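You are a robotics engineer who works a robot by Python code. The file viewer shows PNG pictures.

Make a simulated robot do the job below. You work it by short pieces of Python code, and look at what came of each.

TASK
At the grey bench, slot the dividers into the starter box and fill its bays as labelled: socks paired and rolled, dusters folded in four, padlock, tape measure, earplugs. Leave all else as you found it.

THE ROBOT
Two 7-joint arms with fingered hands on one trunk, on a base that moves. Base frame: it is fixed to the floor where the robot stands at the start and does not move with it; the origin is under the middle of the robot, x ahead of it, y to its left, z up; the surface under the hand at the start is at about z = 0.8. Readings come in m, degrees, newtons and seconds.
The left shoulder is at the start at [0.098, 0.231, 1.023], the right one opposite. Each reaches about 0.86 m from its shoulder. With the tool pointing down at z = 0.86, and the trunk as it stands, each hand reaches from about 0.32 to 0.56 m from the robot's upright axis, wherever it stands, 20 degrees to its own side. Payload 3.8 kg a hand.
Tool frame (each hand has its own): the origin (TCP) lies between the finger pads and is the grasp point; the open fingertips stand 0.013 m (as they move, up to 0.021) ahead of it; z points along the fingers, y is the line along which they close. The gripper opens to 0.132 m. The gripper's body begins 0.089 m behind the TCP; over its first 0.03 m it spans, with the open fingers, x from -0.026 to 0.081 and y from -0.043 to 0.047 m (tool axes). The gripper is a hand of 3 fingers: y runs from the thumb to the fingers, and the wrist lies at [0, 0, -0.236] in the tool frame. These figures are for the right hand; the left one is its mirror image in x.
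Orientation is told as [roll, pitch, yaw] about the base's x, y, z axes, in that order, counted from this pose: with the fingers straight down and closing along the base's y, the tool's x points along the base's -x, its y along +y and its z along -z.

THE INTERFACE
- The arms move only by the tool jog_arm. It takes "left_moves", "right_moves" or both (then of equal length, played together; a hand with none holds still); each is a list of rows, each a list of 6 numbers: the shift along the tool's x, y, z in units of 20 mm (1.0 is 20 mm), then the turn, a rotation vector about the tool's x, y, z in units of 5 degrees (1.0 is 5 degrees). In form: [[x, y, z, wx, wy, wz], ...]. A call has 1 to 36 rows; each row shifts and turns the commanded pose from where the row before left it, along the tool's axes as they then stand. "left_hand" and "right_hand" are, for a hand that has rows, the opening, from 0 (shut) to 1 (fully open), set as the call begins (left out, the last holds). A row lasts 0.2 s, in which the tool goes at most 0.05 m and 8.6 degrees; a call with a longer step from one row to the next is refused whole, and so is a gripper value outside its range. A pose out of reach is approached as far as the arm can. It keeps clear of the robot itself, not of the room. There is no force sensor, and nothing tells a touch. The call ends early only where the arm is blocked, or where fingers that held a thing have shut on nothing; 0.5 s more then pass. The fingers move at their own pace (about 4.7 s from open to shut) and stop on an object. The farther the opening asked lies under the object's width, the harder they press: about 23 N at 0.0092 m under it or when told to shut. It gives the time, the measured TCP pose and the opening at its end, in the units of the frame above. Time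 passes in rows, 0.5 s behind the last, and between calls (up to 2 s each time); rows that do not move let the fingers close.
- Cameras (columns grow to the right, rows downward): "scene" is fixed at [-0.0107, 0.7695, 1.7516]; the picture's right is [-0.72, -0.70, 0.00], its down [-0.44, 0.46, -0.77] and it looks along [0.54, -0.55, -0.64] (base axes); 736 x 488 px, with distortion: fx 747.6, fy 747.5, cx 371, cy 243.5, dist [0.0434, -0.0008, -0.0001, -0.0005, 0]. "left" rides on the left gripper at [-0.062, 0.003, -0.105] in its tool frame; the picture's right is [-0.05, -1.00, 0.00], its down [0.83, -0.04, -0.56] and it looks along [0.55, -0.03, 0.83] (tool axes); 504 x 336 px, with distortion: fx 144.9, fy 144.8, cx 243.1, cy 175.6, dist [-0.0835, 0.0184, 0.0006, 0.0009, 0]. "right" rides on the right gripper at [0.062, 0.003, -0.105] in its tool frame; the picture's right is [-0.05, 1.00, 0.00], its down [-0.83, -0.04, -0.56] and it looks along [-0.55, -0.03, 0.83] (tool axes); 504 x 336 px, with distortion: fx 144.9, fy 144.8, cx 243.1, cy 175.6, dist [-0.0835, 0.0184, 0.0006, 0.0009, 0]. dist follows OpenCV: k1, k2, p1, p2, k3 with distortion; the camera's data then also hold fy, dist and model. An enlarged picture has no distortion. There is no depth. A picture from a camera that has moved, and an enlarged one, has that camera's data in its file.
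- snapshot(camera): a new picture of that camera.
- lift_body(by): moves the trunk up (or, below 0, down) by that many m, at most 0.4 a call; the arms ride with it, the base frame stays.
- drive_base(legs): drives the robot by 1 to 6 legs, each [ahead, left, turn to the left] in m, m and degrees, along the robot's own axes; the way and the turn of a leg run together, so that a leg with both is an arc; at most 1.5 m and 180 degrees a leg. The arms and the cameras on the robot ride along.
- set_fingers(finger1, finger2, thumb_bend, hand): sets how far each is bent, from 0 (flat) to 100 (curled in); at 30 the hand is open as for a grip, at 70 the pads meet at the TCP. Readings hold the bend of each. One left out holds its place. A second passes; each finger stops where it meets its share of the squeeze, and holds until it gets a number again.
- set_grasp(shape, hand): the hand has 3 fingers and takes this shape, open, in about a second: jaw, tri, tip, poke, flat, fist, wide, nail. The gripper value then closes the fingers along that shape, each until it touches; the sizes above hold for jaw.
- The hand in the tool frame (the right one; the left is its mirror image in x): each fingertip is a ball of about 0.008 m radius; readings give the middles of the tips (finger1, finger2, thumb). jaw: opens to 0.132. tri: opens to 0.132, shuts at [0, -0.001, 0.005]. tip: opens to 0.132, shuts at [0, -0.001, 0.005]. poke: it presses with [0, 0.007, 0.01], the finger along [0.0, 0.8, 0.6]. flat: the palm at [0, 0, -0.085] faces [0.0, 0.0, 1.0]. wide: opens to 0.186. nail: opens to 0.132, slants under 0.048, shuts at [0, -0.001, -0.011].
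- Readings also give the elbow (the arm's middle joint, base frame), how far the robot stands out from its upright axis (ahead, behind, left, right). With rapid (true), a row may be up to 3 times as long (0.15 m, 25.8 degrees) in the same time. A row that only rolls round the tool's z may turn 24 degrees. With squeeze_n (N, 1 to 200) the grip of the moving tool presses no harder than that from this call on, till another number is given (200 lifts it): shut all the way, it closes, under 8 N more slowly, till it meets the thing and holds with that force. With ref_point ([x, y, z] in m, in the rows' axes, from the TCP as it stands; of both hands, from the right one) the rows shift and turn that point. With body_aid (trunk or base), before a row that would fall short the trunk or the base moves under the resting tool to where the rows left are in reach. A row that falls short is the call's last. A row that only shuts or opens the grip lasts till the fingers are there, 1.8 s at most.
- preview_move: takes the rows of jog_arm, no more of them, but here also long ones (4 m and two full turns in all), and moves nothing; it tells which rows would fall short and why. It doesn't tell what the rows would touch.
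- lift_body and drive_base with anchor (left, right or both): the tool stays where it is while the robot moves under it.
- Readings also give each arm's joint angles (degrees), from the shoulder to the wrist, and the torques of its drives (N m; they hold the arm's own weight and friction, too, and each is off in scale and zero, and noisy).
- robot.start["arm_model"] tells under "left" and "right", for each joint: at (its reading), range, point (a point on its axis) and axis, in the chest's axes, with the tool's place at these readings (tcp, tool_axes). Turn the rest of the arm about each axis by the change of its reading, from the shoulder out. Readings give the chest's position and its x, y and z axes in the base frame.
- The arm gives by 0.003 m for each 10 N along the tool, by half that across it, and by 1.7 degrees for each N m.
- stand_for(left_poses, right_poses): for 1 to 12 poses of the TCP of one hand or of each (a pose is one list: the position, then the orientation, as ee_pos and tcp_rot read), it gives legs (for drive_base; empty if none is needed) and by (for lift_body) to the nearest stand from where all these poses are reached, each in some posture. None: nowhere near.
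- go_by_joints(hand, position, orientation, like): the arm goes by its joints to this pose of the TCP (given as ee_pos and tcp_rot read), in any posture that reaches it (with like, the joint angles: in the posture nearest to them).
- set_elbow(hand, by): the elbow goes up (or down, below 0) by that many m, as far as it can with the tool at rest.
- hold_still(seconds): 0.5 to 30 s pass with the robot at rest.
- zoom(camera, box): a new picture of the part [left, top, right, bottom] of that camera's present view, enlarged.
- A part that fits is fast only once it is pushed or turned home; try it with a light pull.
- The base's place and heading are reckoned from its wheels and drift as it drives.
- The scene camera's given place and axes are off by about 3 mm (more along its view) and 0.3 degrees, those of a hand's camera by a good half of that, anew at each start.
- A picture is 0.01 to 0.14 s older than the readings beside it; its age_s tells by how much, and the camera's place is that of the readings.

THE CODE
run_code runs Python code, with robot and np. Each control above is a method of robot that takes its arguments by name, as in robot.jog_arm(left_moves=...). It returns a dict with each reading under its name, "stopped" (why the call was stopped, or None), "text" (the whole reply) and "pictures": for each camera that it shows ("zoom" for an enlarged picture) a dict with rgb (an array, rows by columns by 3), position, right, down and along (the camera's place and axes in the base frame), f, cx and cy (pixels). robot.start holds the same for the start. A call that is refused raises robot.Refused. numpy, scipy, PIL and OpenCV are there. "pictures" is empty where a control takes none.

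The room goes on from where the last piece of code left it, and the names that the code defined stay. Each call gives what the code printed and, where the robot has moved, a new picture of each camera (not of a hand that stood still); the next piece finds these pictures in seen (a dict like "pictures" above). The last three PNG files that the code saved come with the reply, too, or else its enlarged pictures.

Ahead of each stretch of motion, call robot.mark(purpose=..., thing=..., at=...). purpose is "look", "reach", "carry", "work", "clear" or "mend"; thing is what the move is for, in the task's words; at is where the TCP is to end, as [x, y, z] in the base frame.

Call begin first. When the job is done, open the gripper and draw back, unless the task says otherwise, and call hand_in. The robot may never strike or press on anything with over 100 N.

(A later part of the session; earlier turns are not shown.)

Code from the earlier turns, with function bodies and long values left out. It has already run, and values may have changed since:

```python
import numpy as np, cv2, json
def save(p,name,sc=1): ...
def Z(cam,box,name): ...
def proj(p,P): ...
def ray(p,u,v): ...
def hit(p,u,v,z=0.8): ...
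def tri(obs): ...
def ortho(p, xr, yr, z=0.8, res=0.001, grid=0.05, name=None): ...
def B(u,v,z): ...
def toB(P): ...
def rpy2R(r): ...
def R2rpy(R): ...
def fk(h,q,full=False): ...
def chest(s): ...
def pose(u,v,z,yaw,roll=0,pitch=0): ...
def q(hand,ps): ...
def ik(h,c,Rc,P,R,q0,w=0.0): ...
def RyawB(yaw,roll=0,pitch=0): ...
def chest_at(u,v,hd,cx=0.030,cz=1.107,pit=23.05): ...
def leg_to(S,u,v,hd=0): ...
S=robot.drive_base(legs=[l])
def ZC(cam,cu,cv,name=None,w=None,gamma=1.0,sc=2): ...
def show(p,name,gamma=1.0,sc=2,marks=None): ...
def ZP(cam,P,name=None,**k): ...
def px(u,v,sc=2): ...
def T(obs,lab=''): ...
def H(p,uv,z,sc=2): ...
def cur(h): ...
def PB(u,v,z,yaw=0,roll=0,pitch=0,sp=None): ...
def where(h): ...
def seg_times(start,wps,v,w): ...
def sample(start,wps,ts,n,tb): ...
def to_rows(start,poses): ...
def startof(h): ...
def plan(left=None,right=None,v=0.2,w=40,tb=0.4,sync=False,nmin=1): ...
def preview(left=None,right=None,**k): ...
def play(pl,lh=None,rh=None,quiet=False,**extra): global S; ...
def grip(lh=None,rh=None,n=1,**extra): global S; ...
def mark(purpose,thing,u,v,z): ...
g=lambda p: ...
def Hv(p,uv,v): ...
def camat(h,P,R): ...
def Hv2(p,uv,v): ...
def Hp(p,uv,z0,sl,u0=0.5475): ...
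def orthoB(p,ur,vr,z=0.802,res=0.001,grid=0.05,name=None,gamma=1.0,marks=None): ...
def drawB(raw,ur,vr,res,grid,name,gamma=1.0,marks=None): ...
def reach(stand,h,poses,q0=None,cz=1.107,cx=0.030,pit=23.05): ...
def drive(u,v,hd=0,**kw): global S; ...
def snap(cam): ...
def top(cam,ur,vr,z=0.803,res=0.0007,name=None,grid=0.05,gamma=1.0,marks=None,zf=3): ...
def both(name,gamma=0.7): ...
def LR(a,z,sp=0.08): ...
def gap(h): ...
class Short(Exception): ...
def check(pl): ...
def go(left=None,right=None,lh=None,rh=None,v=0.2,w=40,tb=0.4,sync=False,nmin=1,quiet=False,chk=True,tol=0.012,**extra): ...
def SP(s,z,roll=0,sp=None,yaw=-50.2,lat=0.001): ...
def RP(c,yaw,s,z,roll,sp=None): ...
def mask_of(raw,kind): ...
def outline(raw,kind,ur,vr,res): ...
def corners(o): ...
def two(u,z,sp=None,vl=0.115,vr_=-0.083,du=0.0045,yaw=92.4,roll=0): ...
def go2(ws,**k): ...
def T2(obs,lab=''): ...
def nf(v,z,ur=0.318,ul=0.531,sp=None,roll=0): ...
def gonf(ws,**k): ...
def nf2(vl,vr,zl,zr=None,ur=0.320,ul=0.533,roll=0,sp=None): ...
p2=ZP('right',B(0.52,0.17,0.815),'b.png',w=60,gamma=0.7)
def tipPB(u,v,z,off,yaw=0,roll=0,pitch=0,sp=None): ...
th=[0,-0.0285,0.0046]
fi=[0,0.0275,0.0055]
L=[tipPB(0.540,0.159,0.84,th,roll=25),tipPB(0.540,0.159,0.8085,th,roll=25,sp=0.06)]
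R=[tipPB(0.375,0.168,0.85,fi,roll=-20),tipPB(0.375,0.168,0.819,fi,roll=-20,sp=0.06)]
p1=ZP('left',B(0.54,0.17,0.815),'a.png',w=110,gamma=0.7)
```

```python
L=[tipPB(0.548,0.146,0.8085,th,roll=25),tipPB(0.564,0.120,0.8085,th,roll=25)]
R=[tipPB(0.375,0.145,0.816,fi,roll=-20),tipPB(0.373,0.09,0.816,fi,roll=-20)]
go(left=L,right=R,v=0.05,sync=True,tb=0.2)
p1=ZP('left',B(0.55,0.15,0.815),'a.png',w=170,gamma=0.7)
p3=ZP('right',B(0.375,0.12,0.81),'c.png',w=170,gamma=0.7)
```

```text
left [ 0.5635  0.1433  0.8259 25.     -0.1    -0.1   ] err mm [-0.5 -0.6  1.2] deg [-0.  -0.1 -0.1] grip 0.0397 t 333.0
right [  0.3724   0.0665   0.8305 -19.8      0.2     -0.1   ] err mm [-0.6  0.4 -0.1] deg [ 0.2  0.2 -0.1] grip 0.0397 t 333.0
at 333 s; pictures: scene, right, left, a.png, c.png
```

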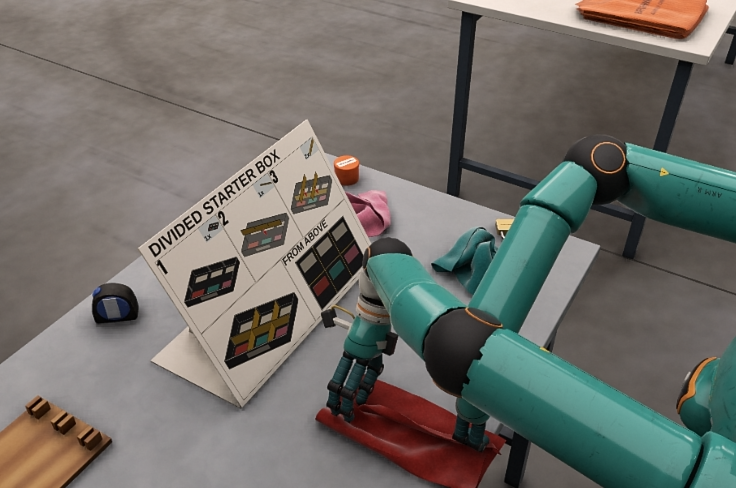

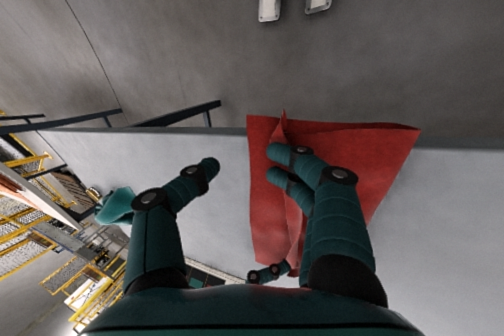

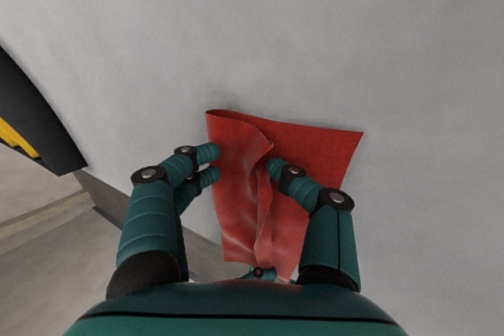

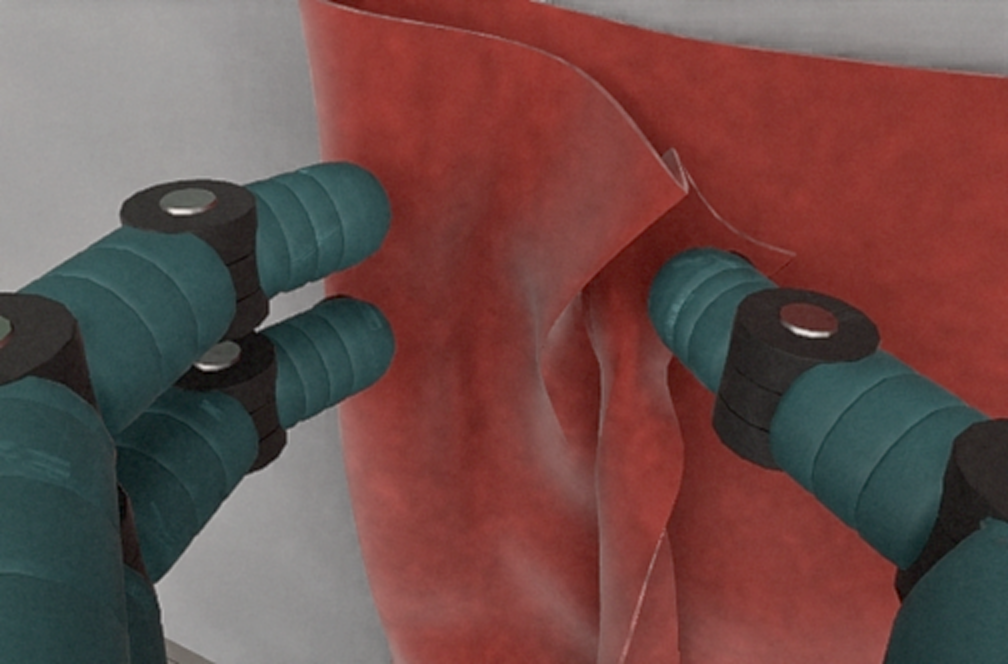

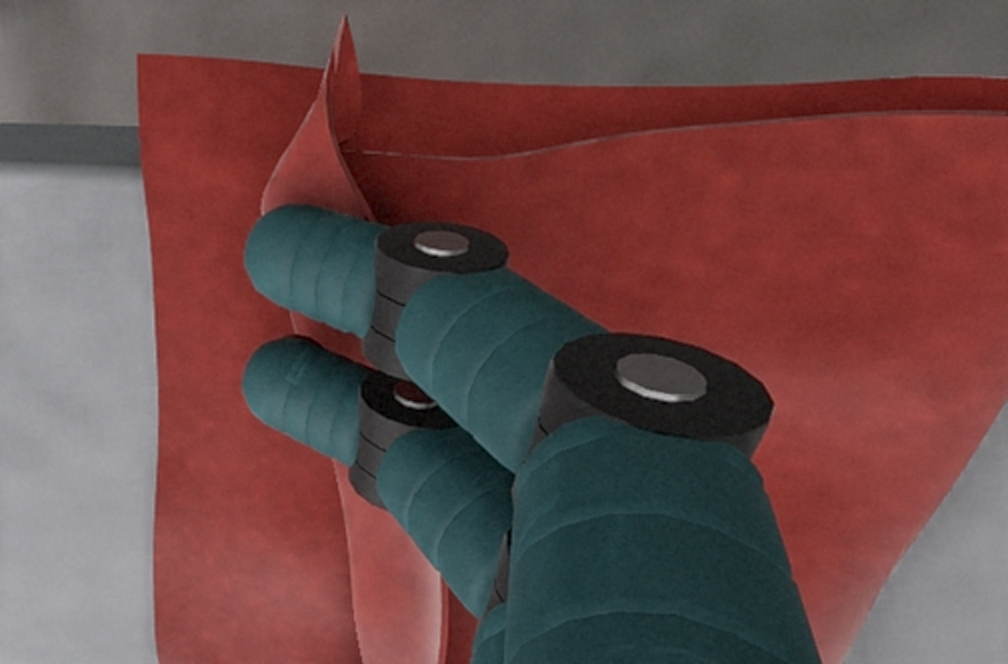

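```python
mark('clear','red duster',0.33,0.09,0.92)
go(left=[PB(0.563,0.143,0.86,0,roll=15),PB(0.52,0.15,0.92,0,pitch=-8)],right=[PB(0.372,0.066,0.865,0,roll=-12),PB(0.33,0.09,0.92,0)],v=0.15,sync=True)
r=top('right',(0.28,0.64),(-0.03,0.30),z=0.804,res=0.0005,name='tr.png',grid=0.05,gamma=0.8)
r=top('left',(0.28,0.64),(-0.03,0.30),z=0.804,res=0.0005,name='tl.png',grid=0.05,gamma=0.8)
p3=ZP('scene',B(0.46,0.13,0.82),'c.png',w=200,gamma=0.7)
```

```text
left [ 0.5199  0.1491  0.9197 -0.1    -8.2    -0.    ] err mm [-0.1 -0.9 -0.3] deg [-0.1 -0.2 -0. ] grip 0.0394 t 334.9
right [0.3306 0.0906 0.9202 0.1    0.1    0.1   ] err mm [0.6 0.6 0.2] deg [0.1 0.1 0.1] grip 0.0397 t 334.9
at 335 s; pictures: scene, right, left, tr.png, tl.png, c.png
```

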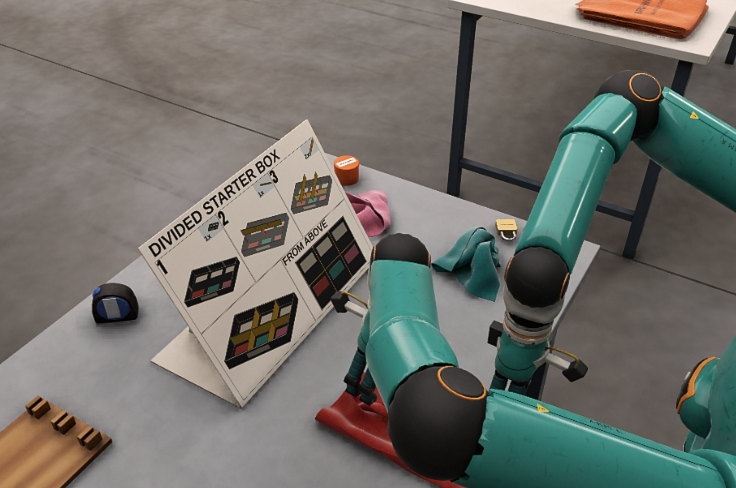

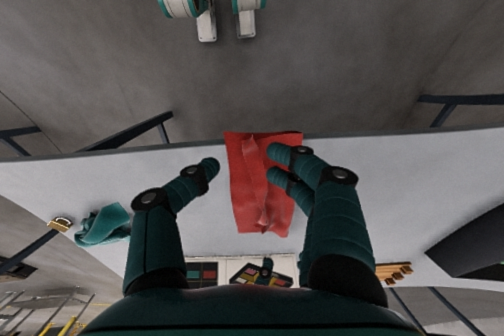

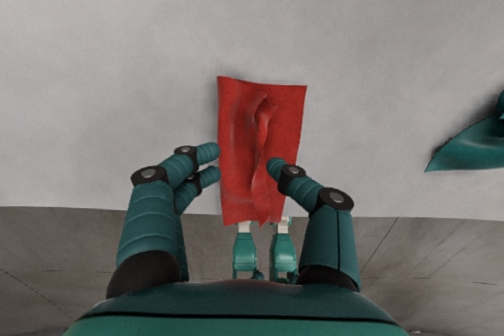

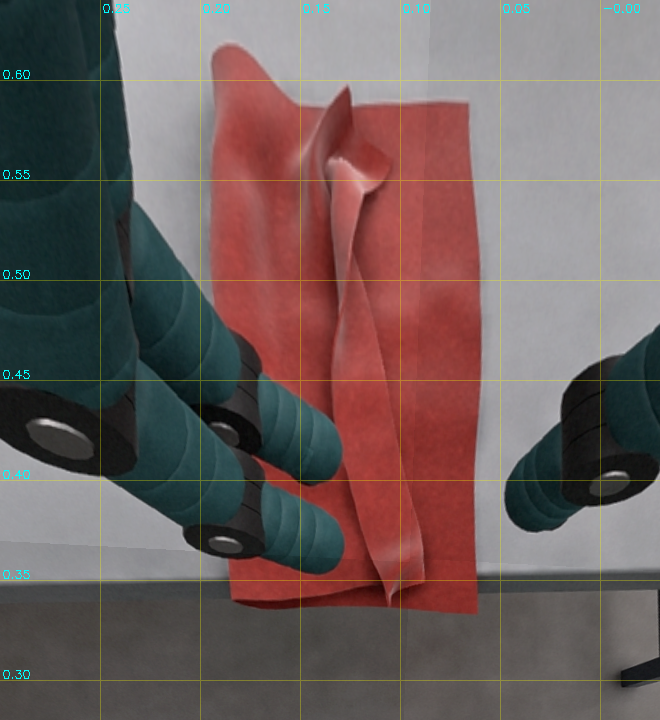

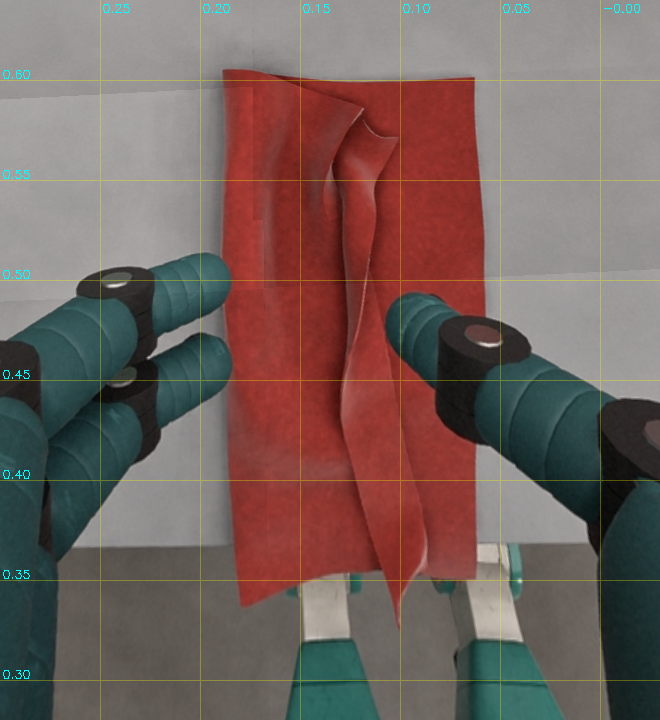

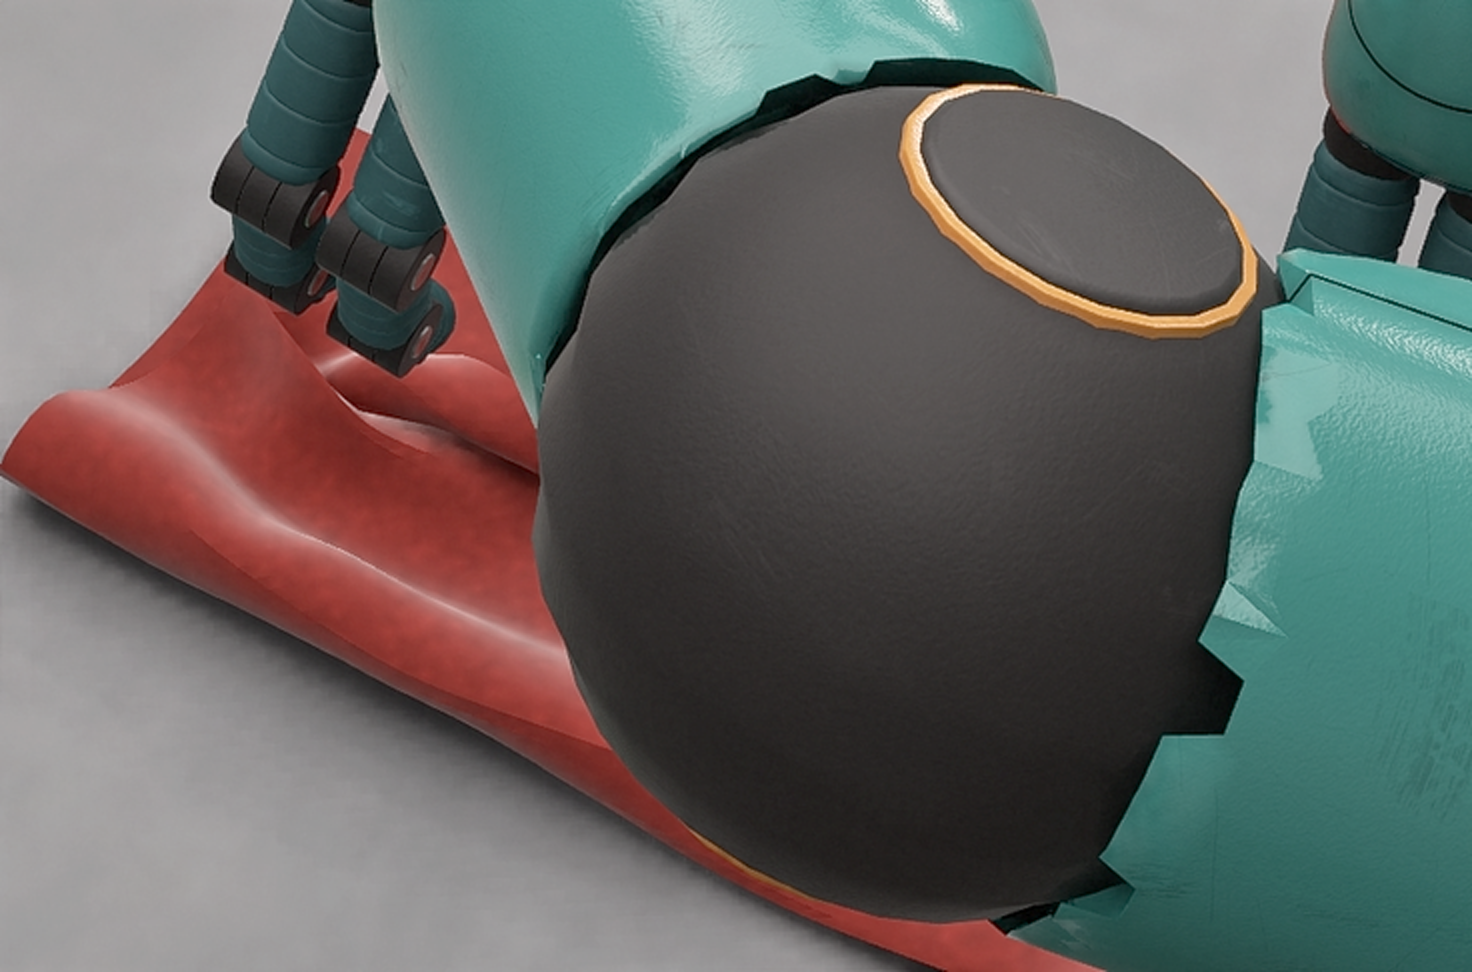

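```python
mark('work','red duster',0.344,0.103,0.817)
cL=np.array([0.563,0.110])+0.026*np.array([-np.sin(np.radians(25)),np.cos(np.radians(25))])
L=[PB(cL[0],cL[1],0.85,25),PB(cL[0],cL[1],0.8135,25,sp=0.06)]
R=[PB(0.345,0.104,0.85,0),PB(0.345,0.104,0.817,0,sp=0.06)]
go(left=L,right=R,lh=0.275,rh=0.25,v=0.12,sync=True,tb=0.2)
p1=ZP('left',B(0.555,0.13,0.815),'a.png',w=140,gamma=0.7)
p3=ZP('right',B(0.345,0.104,0.812),'c.png',w=130,gamma=0.7)
```

```text
left [ 0.5523  0.1324  0.815  -0.1    -0.3    25.    ] err mm [ 0.3 -1.2  1.5] deg [ 0.  -0.3 -0. ] grip 0.0354 t 337.0
right [0.3446 0.1046 0.817  0.1    0.3    0.1   ] err mm [-0.4  0.6  0. ] deg [0.1 0.3 0.1] grip 0.0332 t 337.0
at 337 s; pictures: scene, right, left, a.png, c.png
```

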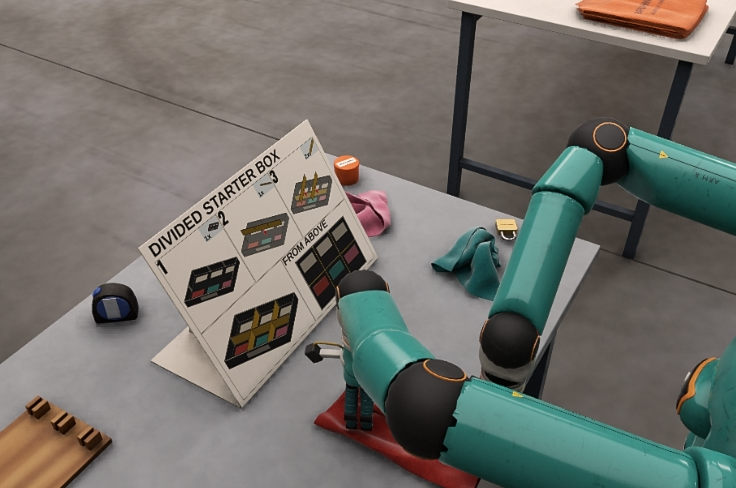

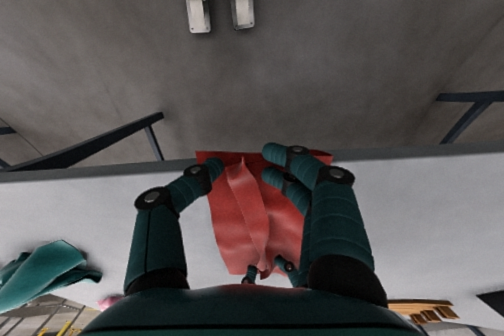

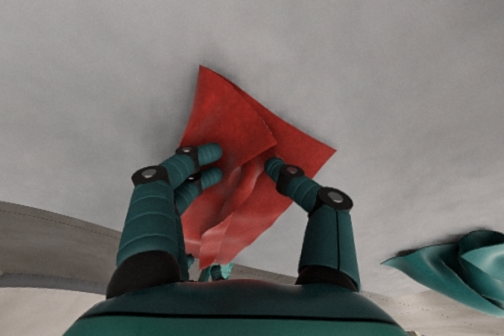

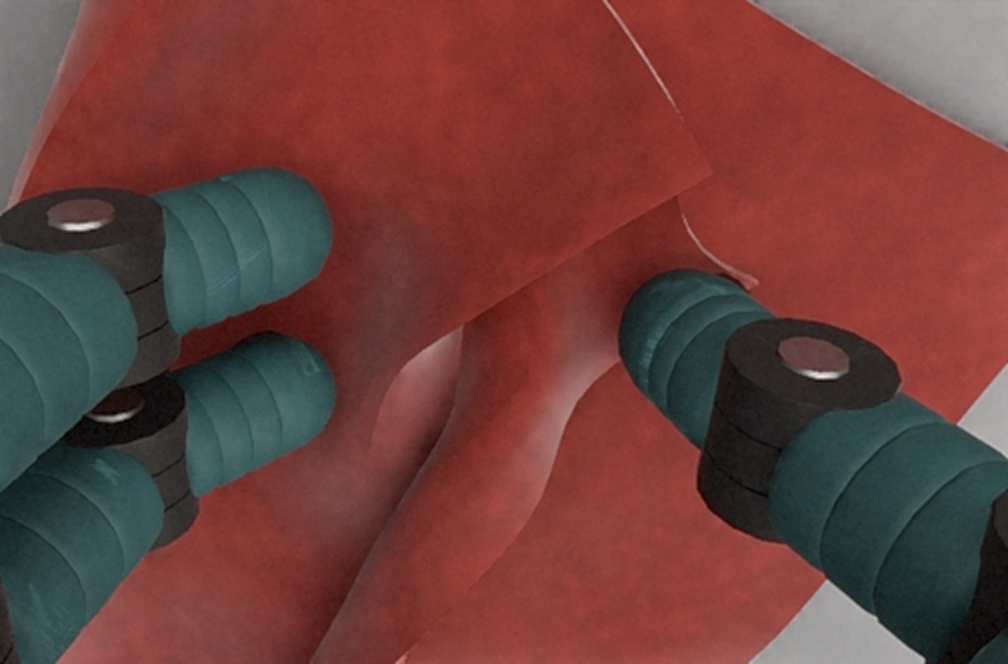

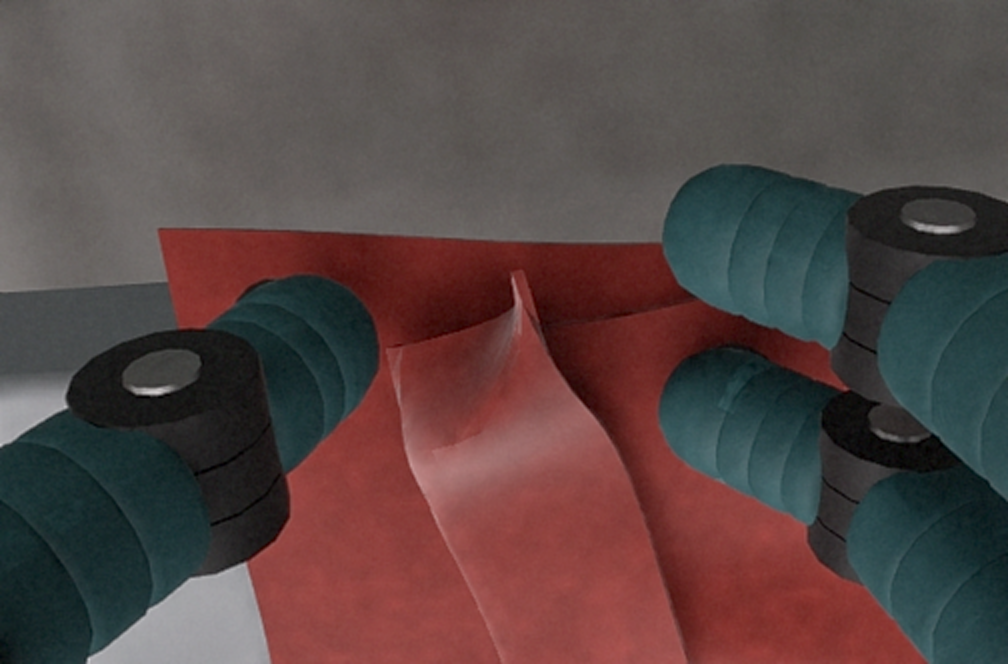

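```python
go(right=[PB(0.349,0.104,0.818,0)],rh=0,v=0.02,nmin=6)
print(gap('right'))
p3=ZP('right',B(0.345,0.104,0.812),'c0.png',w=130,gamma=0.7)
d=np.array([np.sin(np.radians(25)),-np.cos(np.radians(25))])
c2=cL+0.0225*d
go(left=[PB(c2[0],c2[1],0.8135,25)],lh=0.61,v=0.015,tb=0.05)
print(S['left_fingertips'])
p1=ZP('left',B(0.555,0.13,0.815),'a.png',w=220,gamma=0.7)
```

```text
right [ 0.3492  0.1047  0.8175  0.1     0.2    -0.    ] err mm [ 0.2  0.7 -0.5] deg [ 0.1  0.2 -0. ] grip 0.0 t 340.7
[0.0026 0.0033]
left [ 0.5607  0.1122  0.8134  0.1    -0.1    25.    ] err mm [-0.8 -1.  -0.1] deg [ 0.1 -0.   0. ] grip 0.0443 t 342.8
[[-0.0121, 0.0305, 0.0041], [0.0118, 0.031, 0.0042], [0.0005, -0.0263, 0.0019]]
at 343 s; pictures: scene, right, left, c0.png, a.png
```

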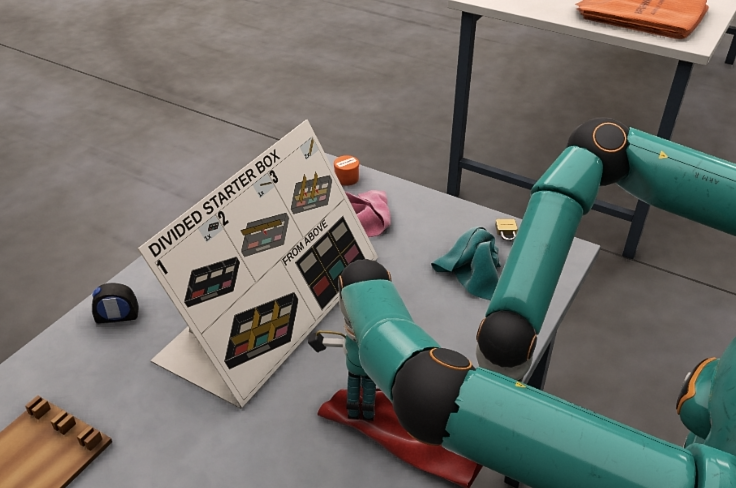

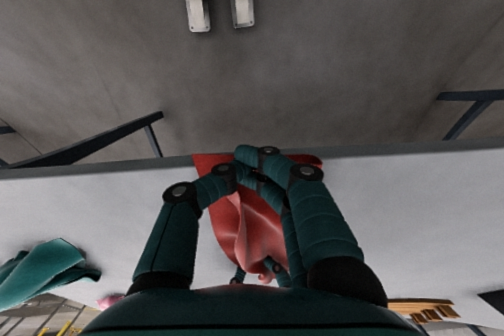

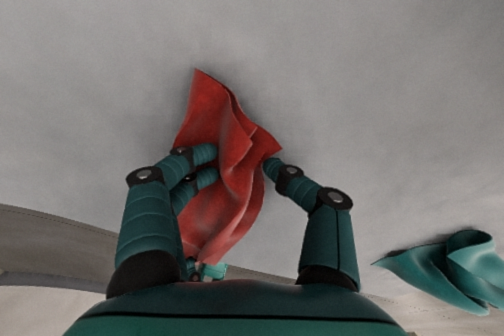

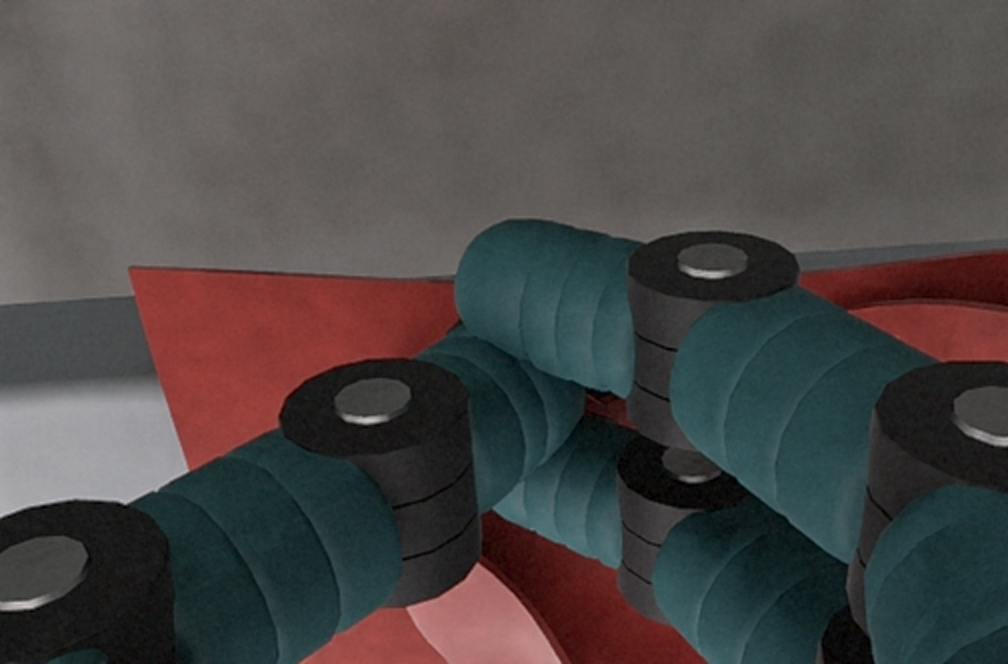

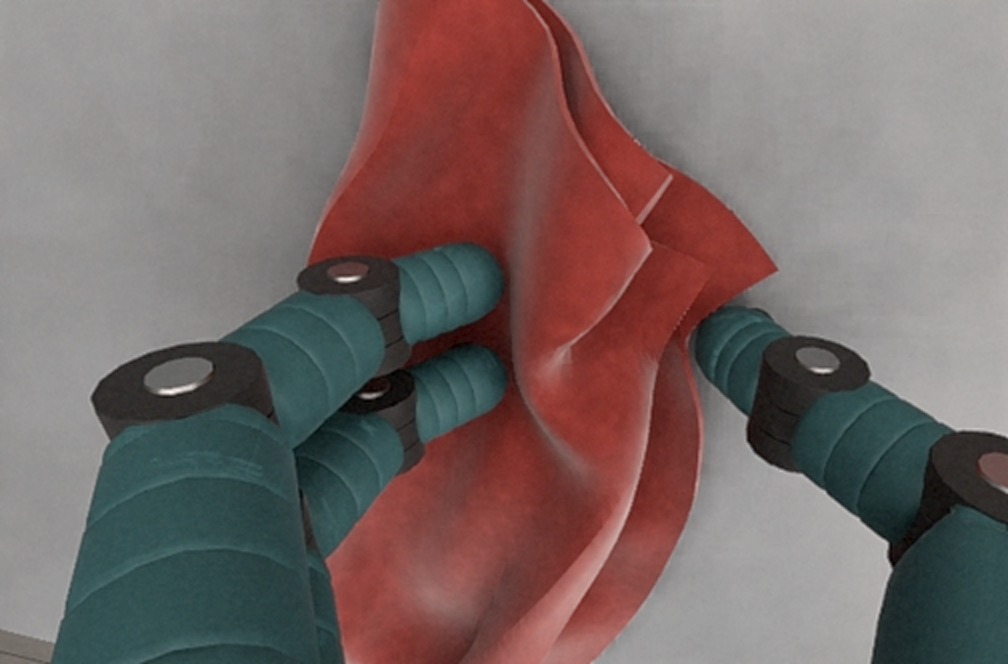

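```python
mark('mend','red duster',0.349,0.095,0.84)
go(left=[PB(0.561,0.112,0.85,25),PB(0.53,0.13,0.92,0,pitch=-8)],right=[PB(0.349,0.10,0.828,0),PB(0.349,0.095,0.84,0)],lh=0.33,v=0.12,sync=True)
print(gap('right'))
r=top('right',(0.28,0.64),(-0.03,0.30),z=0.804,res=0.0005,name='tr.png',grid=0.05,gamma=0.8)
r=top('left',(0.28,0.64),(-0.03,0.30),z=0.804,res=0.0005,name='tl.png',grid=0.05,gamma=0.8)
p3=ZP('right',B(0.349,0.095,0.825),'c.png',w=150,gamma=0.7)
```

```text
left [ 0.5295  0.1296  0.9198  0.1    -8.1    -0.2   ] err mm [-0.5 -0.4 -0.2] deg [ 0.1 -0.1 -0.2] grip 0.0432 t 344.9
right [0.3493 0.0955 0.8401 0.1    0.2    0.1   ] err mm [0.3 0.5 0.1] deg [0.1 0.2 0.1] grip 0.0 t 344.9
[0.0026 0.0033]
at 345 s; pictures: scene, right, left, tr.png, tl.png, c.png
```

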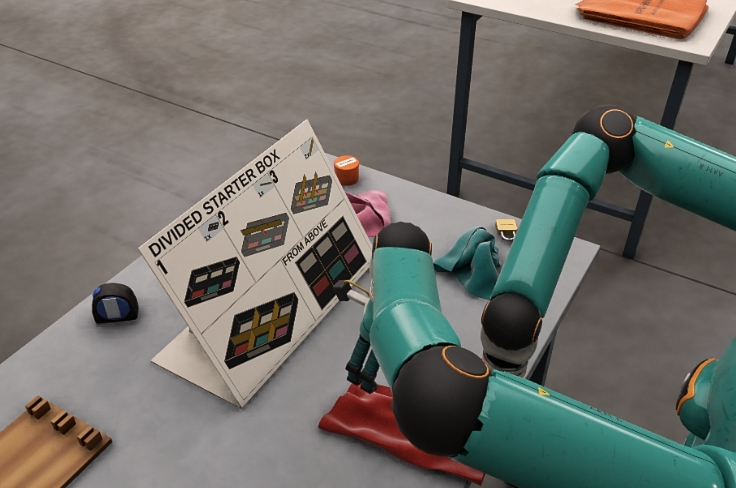

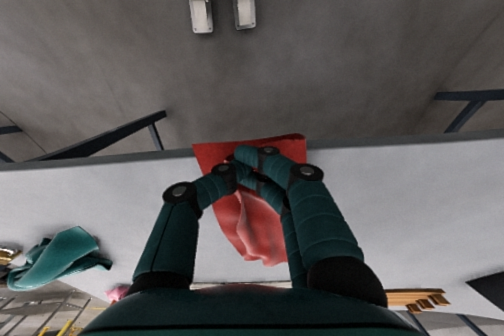

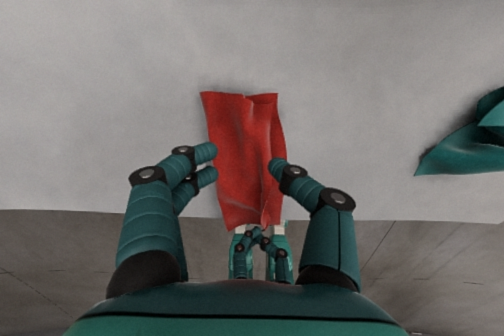

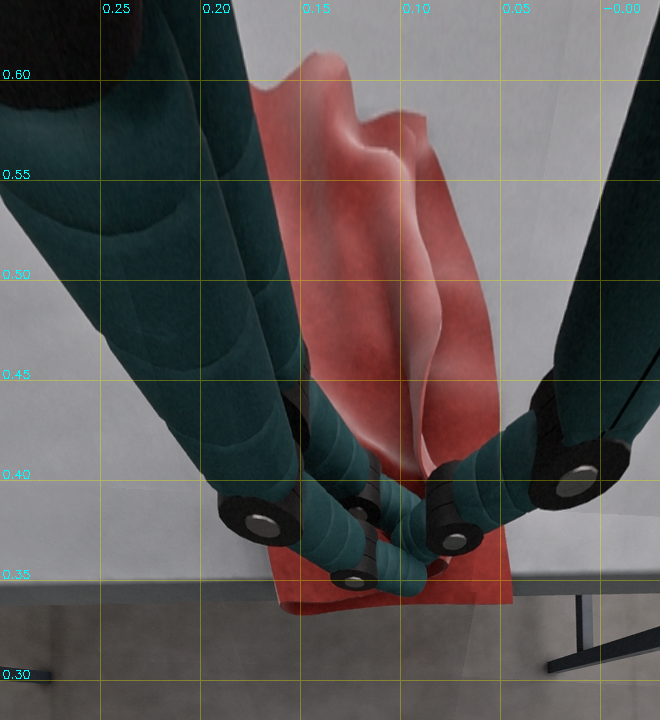

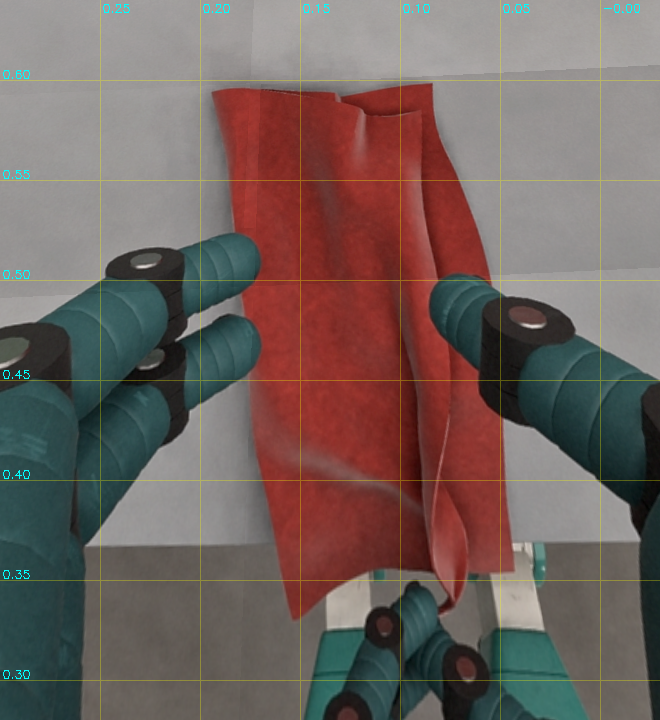

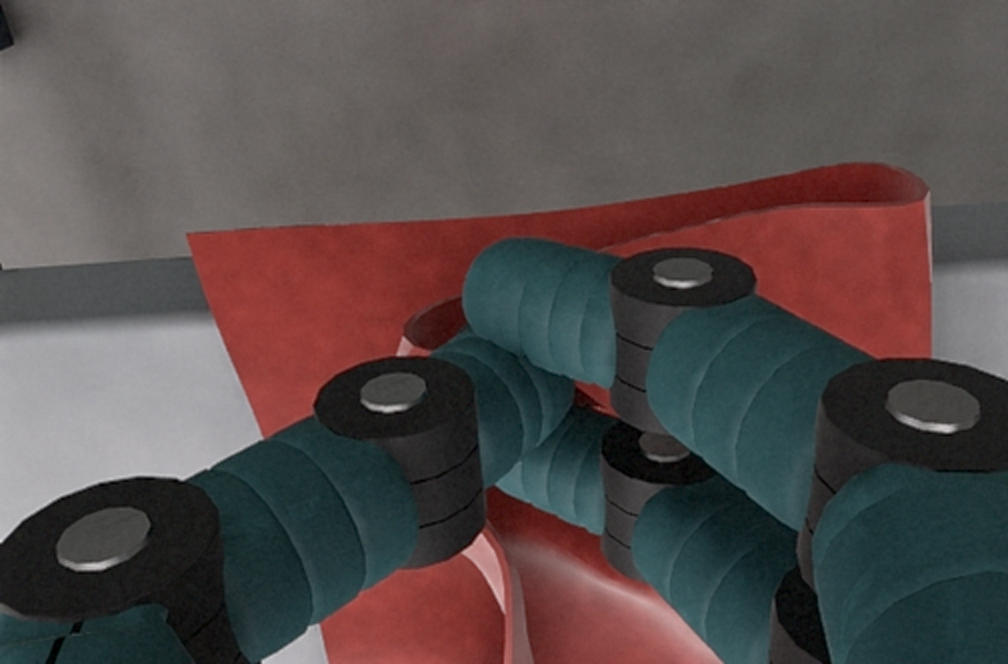

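```python
mark('work','red duster',0.372,0.05,0.82)
go(right=[PB(0.385,0.112,0.835,0),PB(0.392,0.112,0.8115,0,sp=0.06)],v=0.1,tb=0.15)
go(right=[PB(0.373,0.112,0.8115,0),PB(0.374,0.108,0.819,0),PB(0.374,0.05,0.817,0),PB(0.35,0.045,0.86,0,sp=0.1),PB(0.32,0.07,0.91,0,sp=0.15)],v=0.05,tb=0.1)
r=top('right',(0.28,0.64),(-0.03,0.30),z=0.804,res=0.0005,name='tr.png',grid=0.05,gamma=0.8)
r=top('left',(0.28,0.64),(-0.03,0.30),z=0.804,res=0.0005,name='tl.png',grid=0.05,gamma=0.8)
p3=ZP('right',B(0.349,0.095,0.805),'c.png',w=150,gamma=0.7)
```

```text
right [0.3921 0.113  0.8138 0.2    0.2    0.    ] err mm [0.1 1.  2.3] deg [ 0.2  0.2 -0. ] grip 0.0 t 346.2
right [0.3203 0.07   0.91   0.     0.1    0.1   ] err mm [ 0.3 -0.   0. ] deg [-0.   0.1  0.1] grip 0.0 t 349.5
at 350 s; pictures: scene, right, tr.png, tl.png, c.png
```

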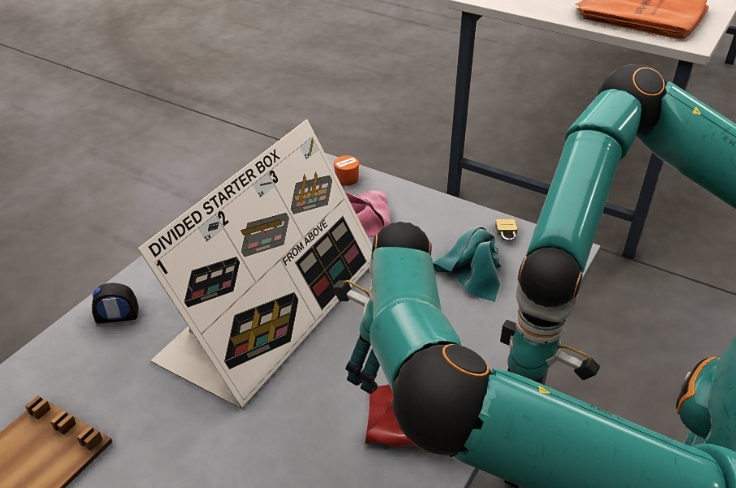

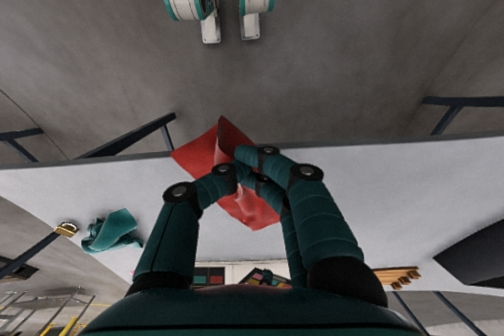

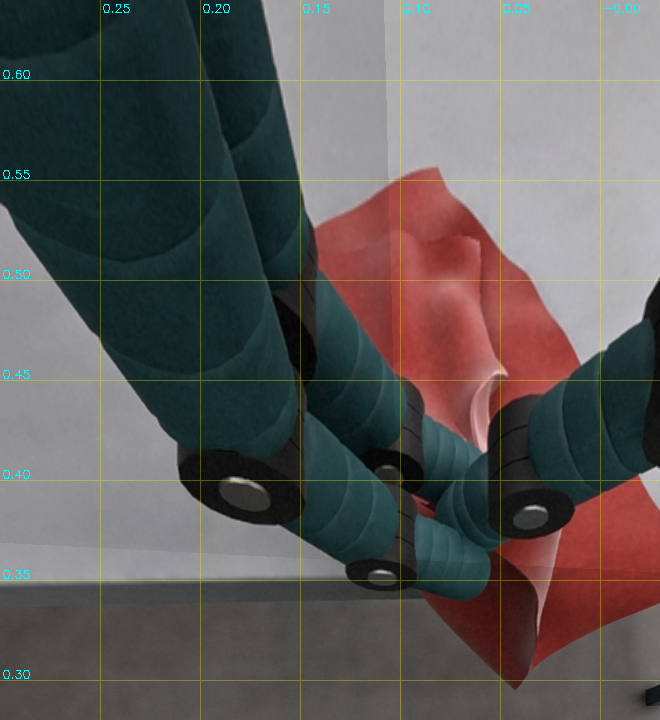

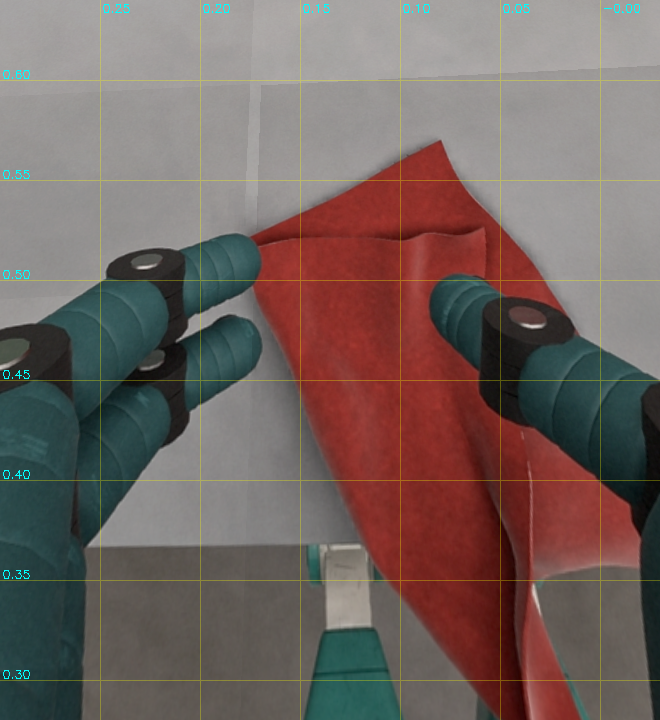

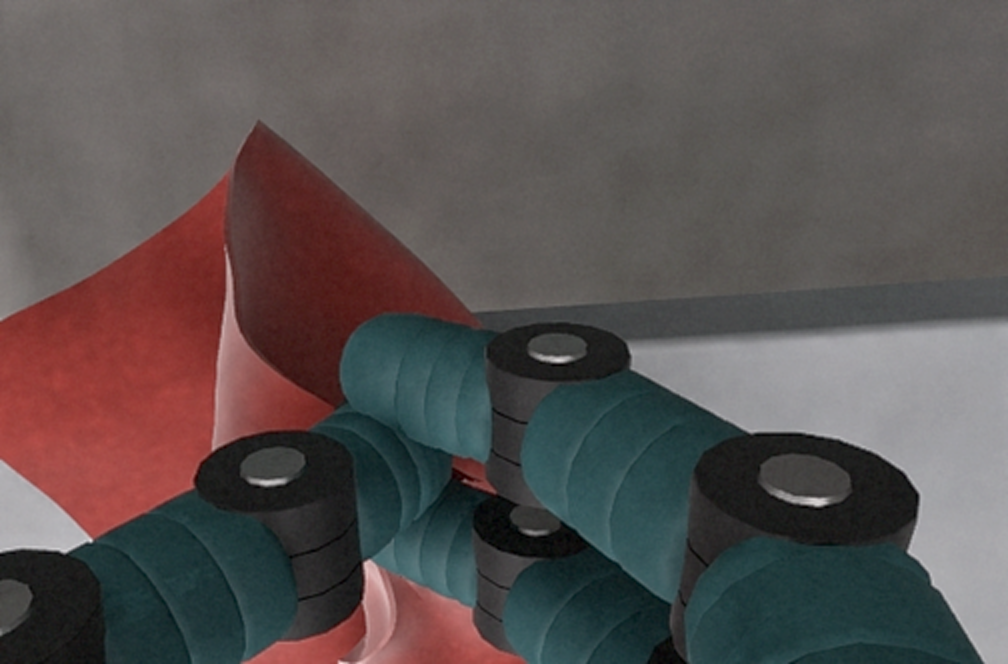

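```python
p1=ZP('left',B(0.51,0.08,0.805),'a.png',w=110,gamma=0.7)
p2=ZP('right',B(0.50,0.07,0.805),'b.png',w=70,gamma=0.7)
p3=ZP('left',B(0.34,0.06,0.87),'c.png',w=70,gamma=0.7)
```

```text
at 350 s; pictures: a.png, b.png, c.png
```

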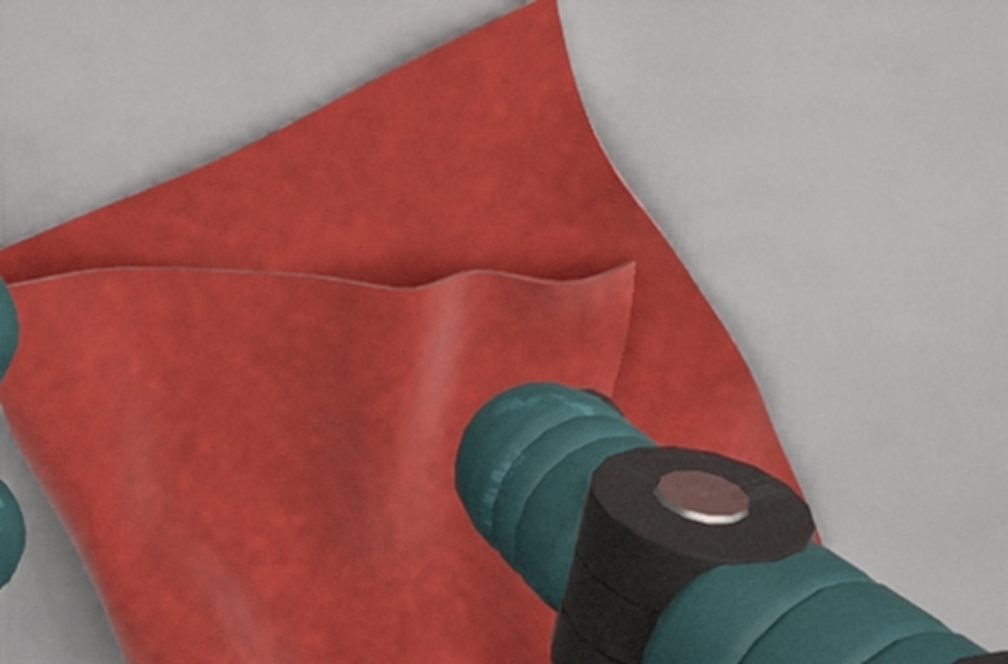

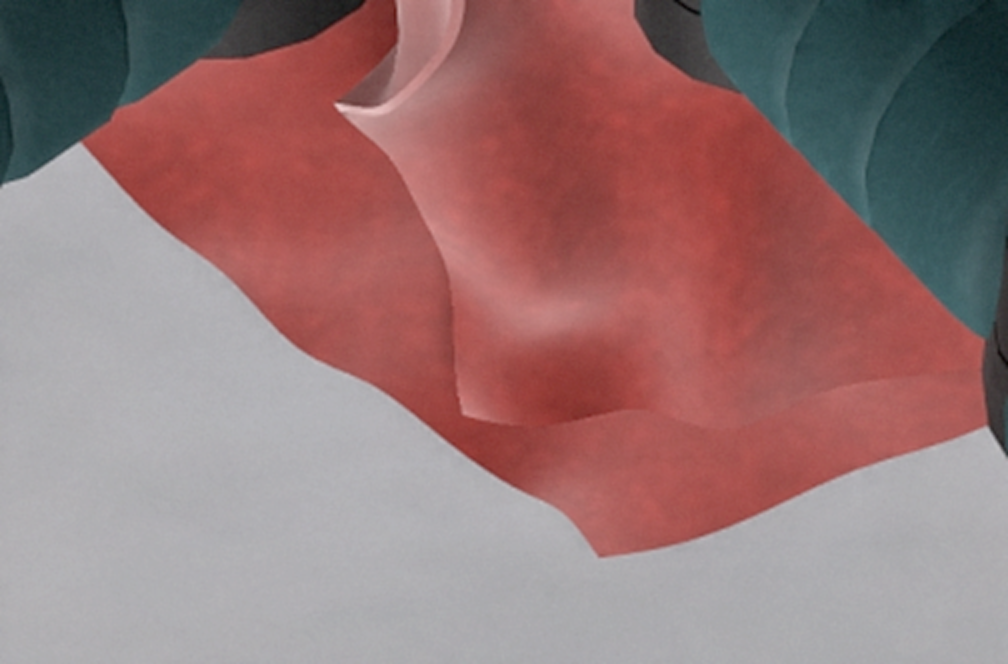

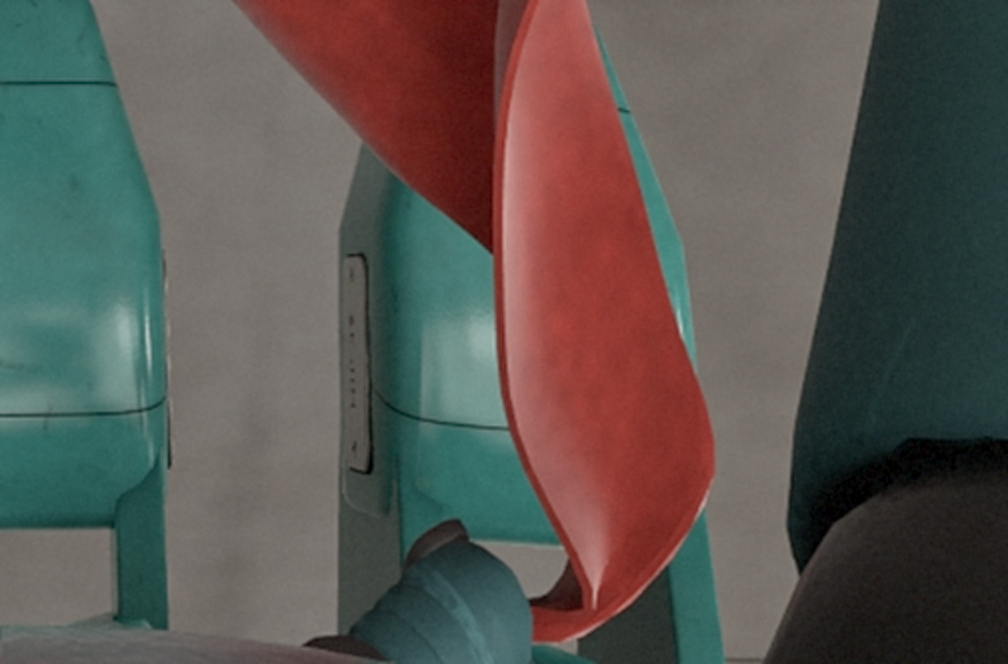

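```python
p3=ZP('left',B(0.32,0.06,0.90),'c.png',w=60,gamma=0.7)
p2=ZP('right',B(0.32,0.06,0.895),'b.png',w=84,gamma=0.6)
p1=ZP('scene',B(0.34,0.06,0.87),'a.png',w=120,gamma=0.7)
```

```text
at 350 s; pictures: c.png, b.png, a.png
```

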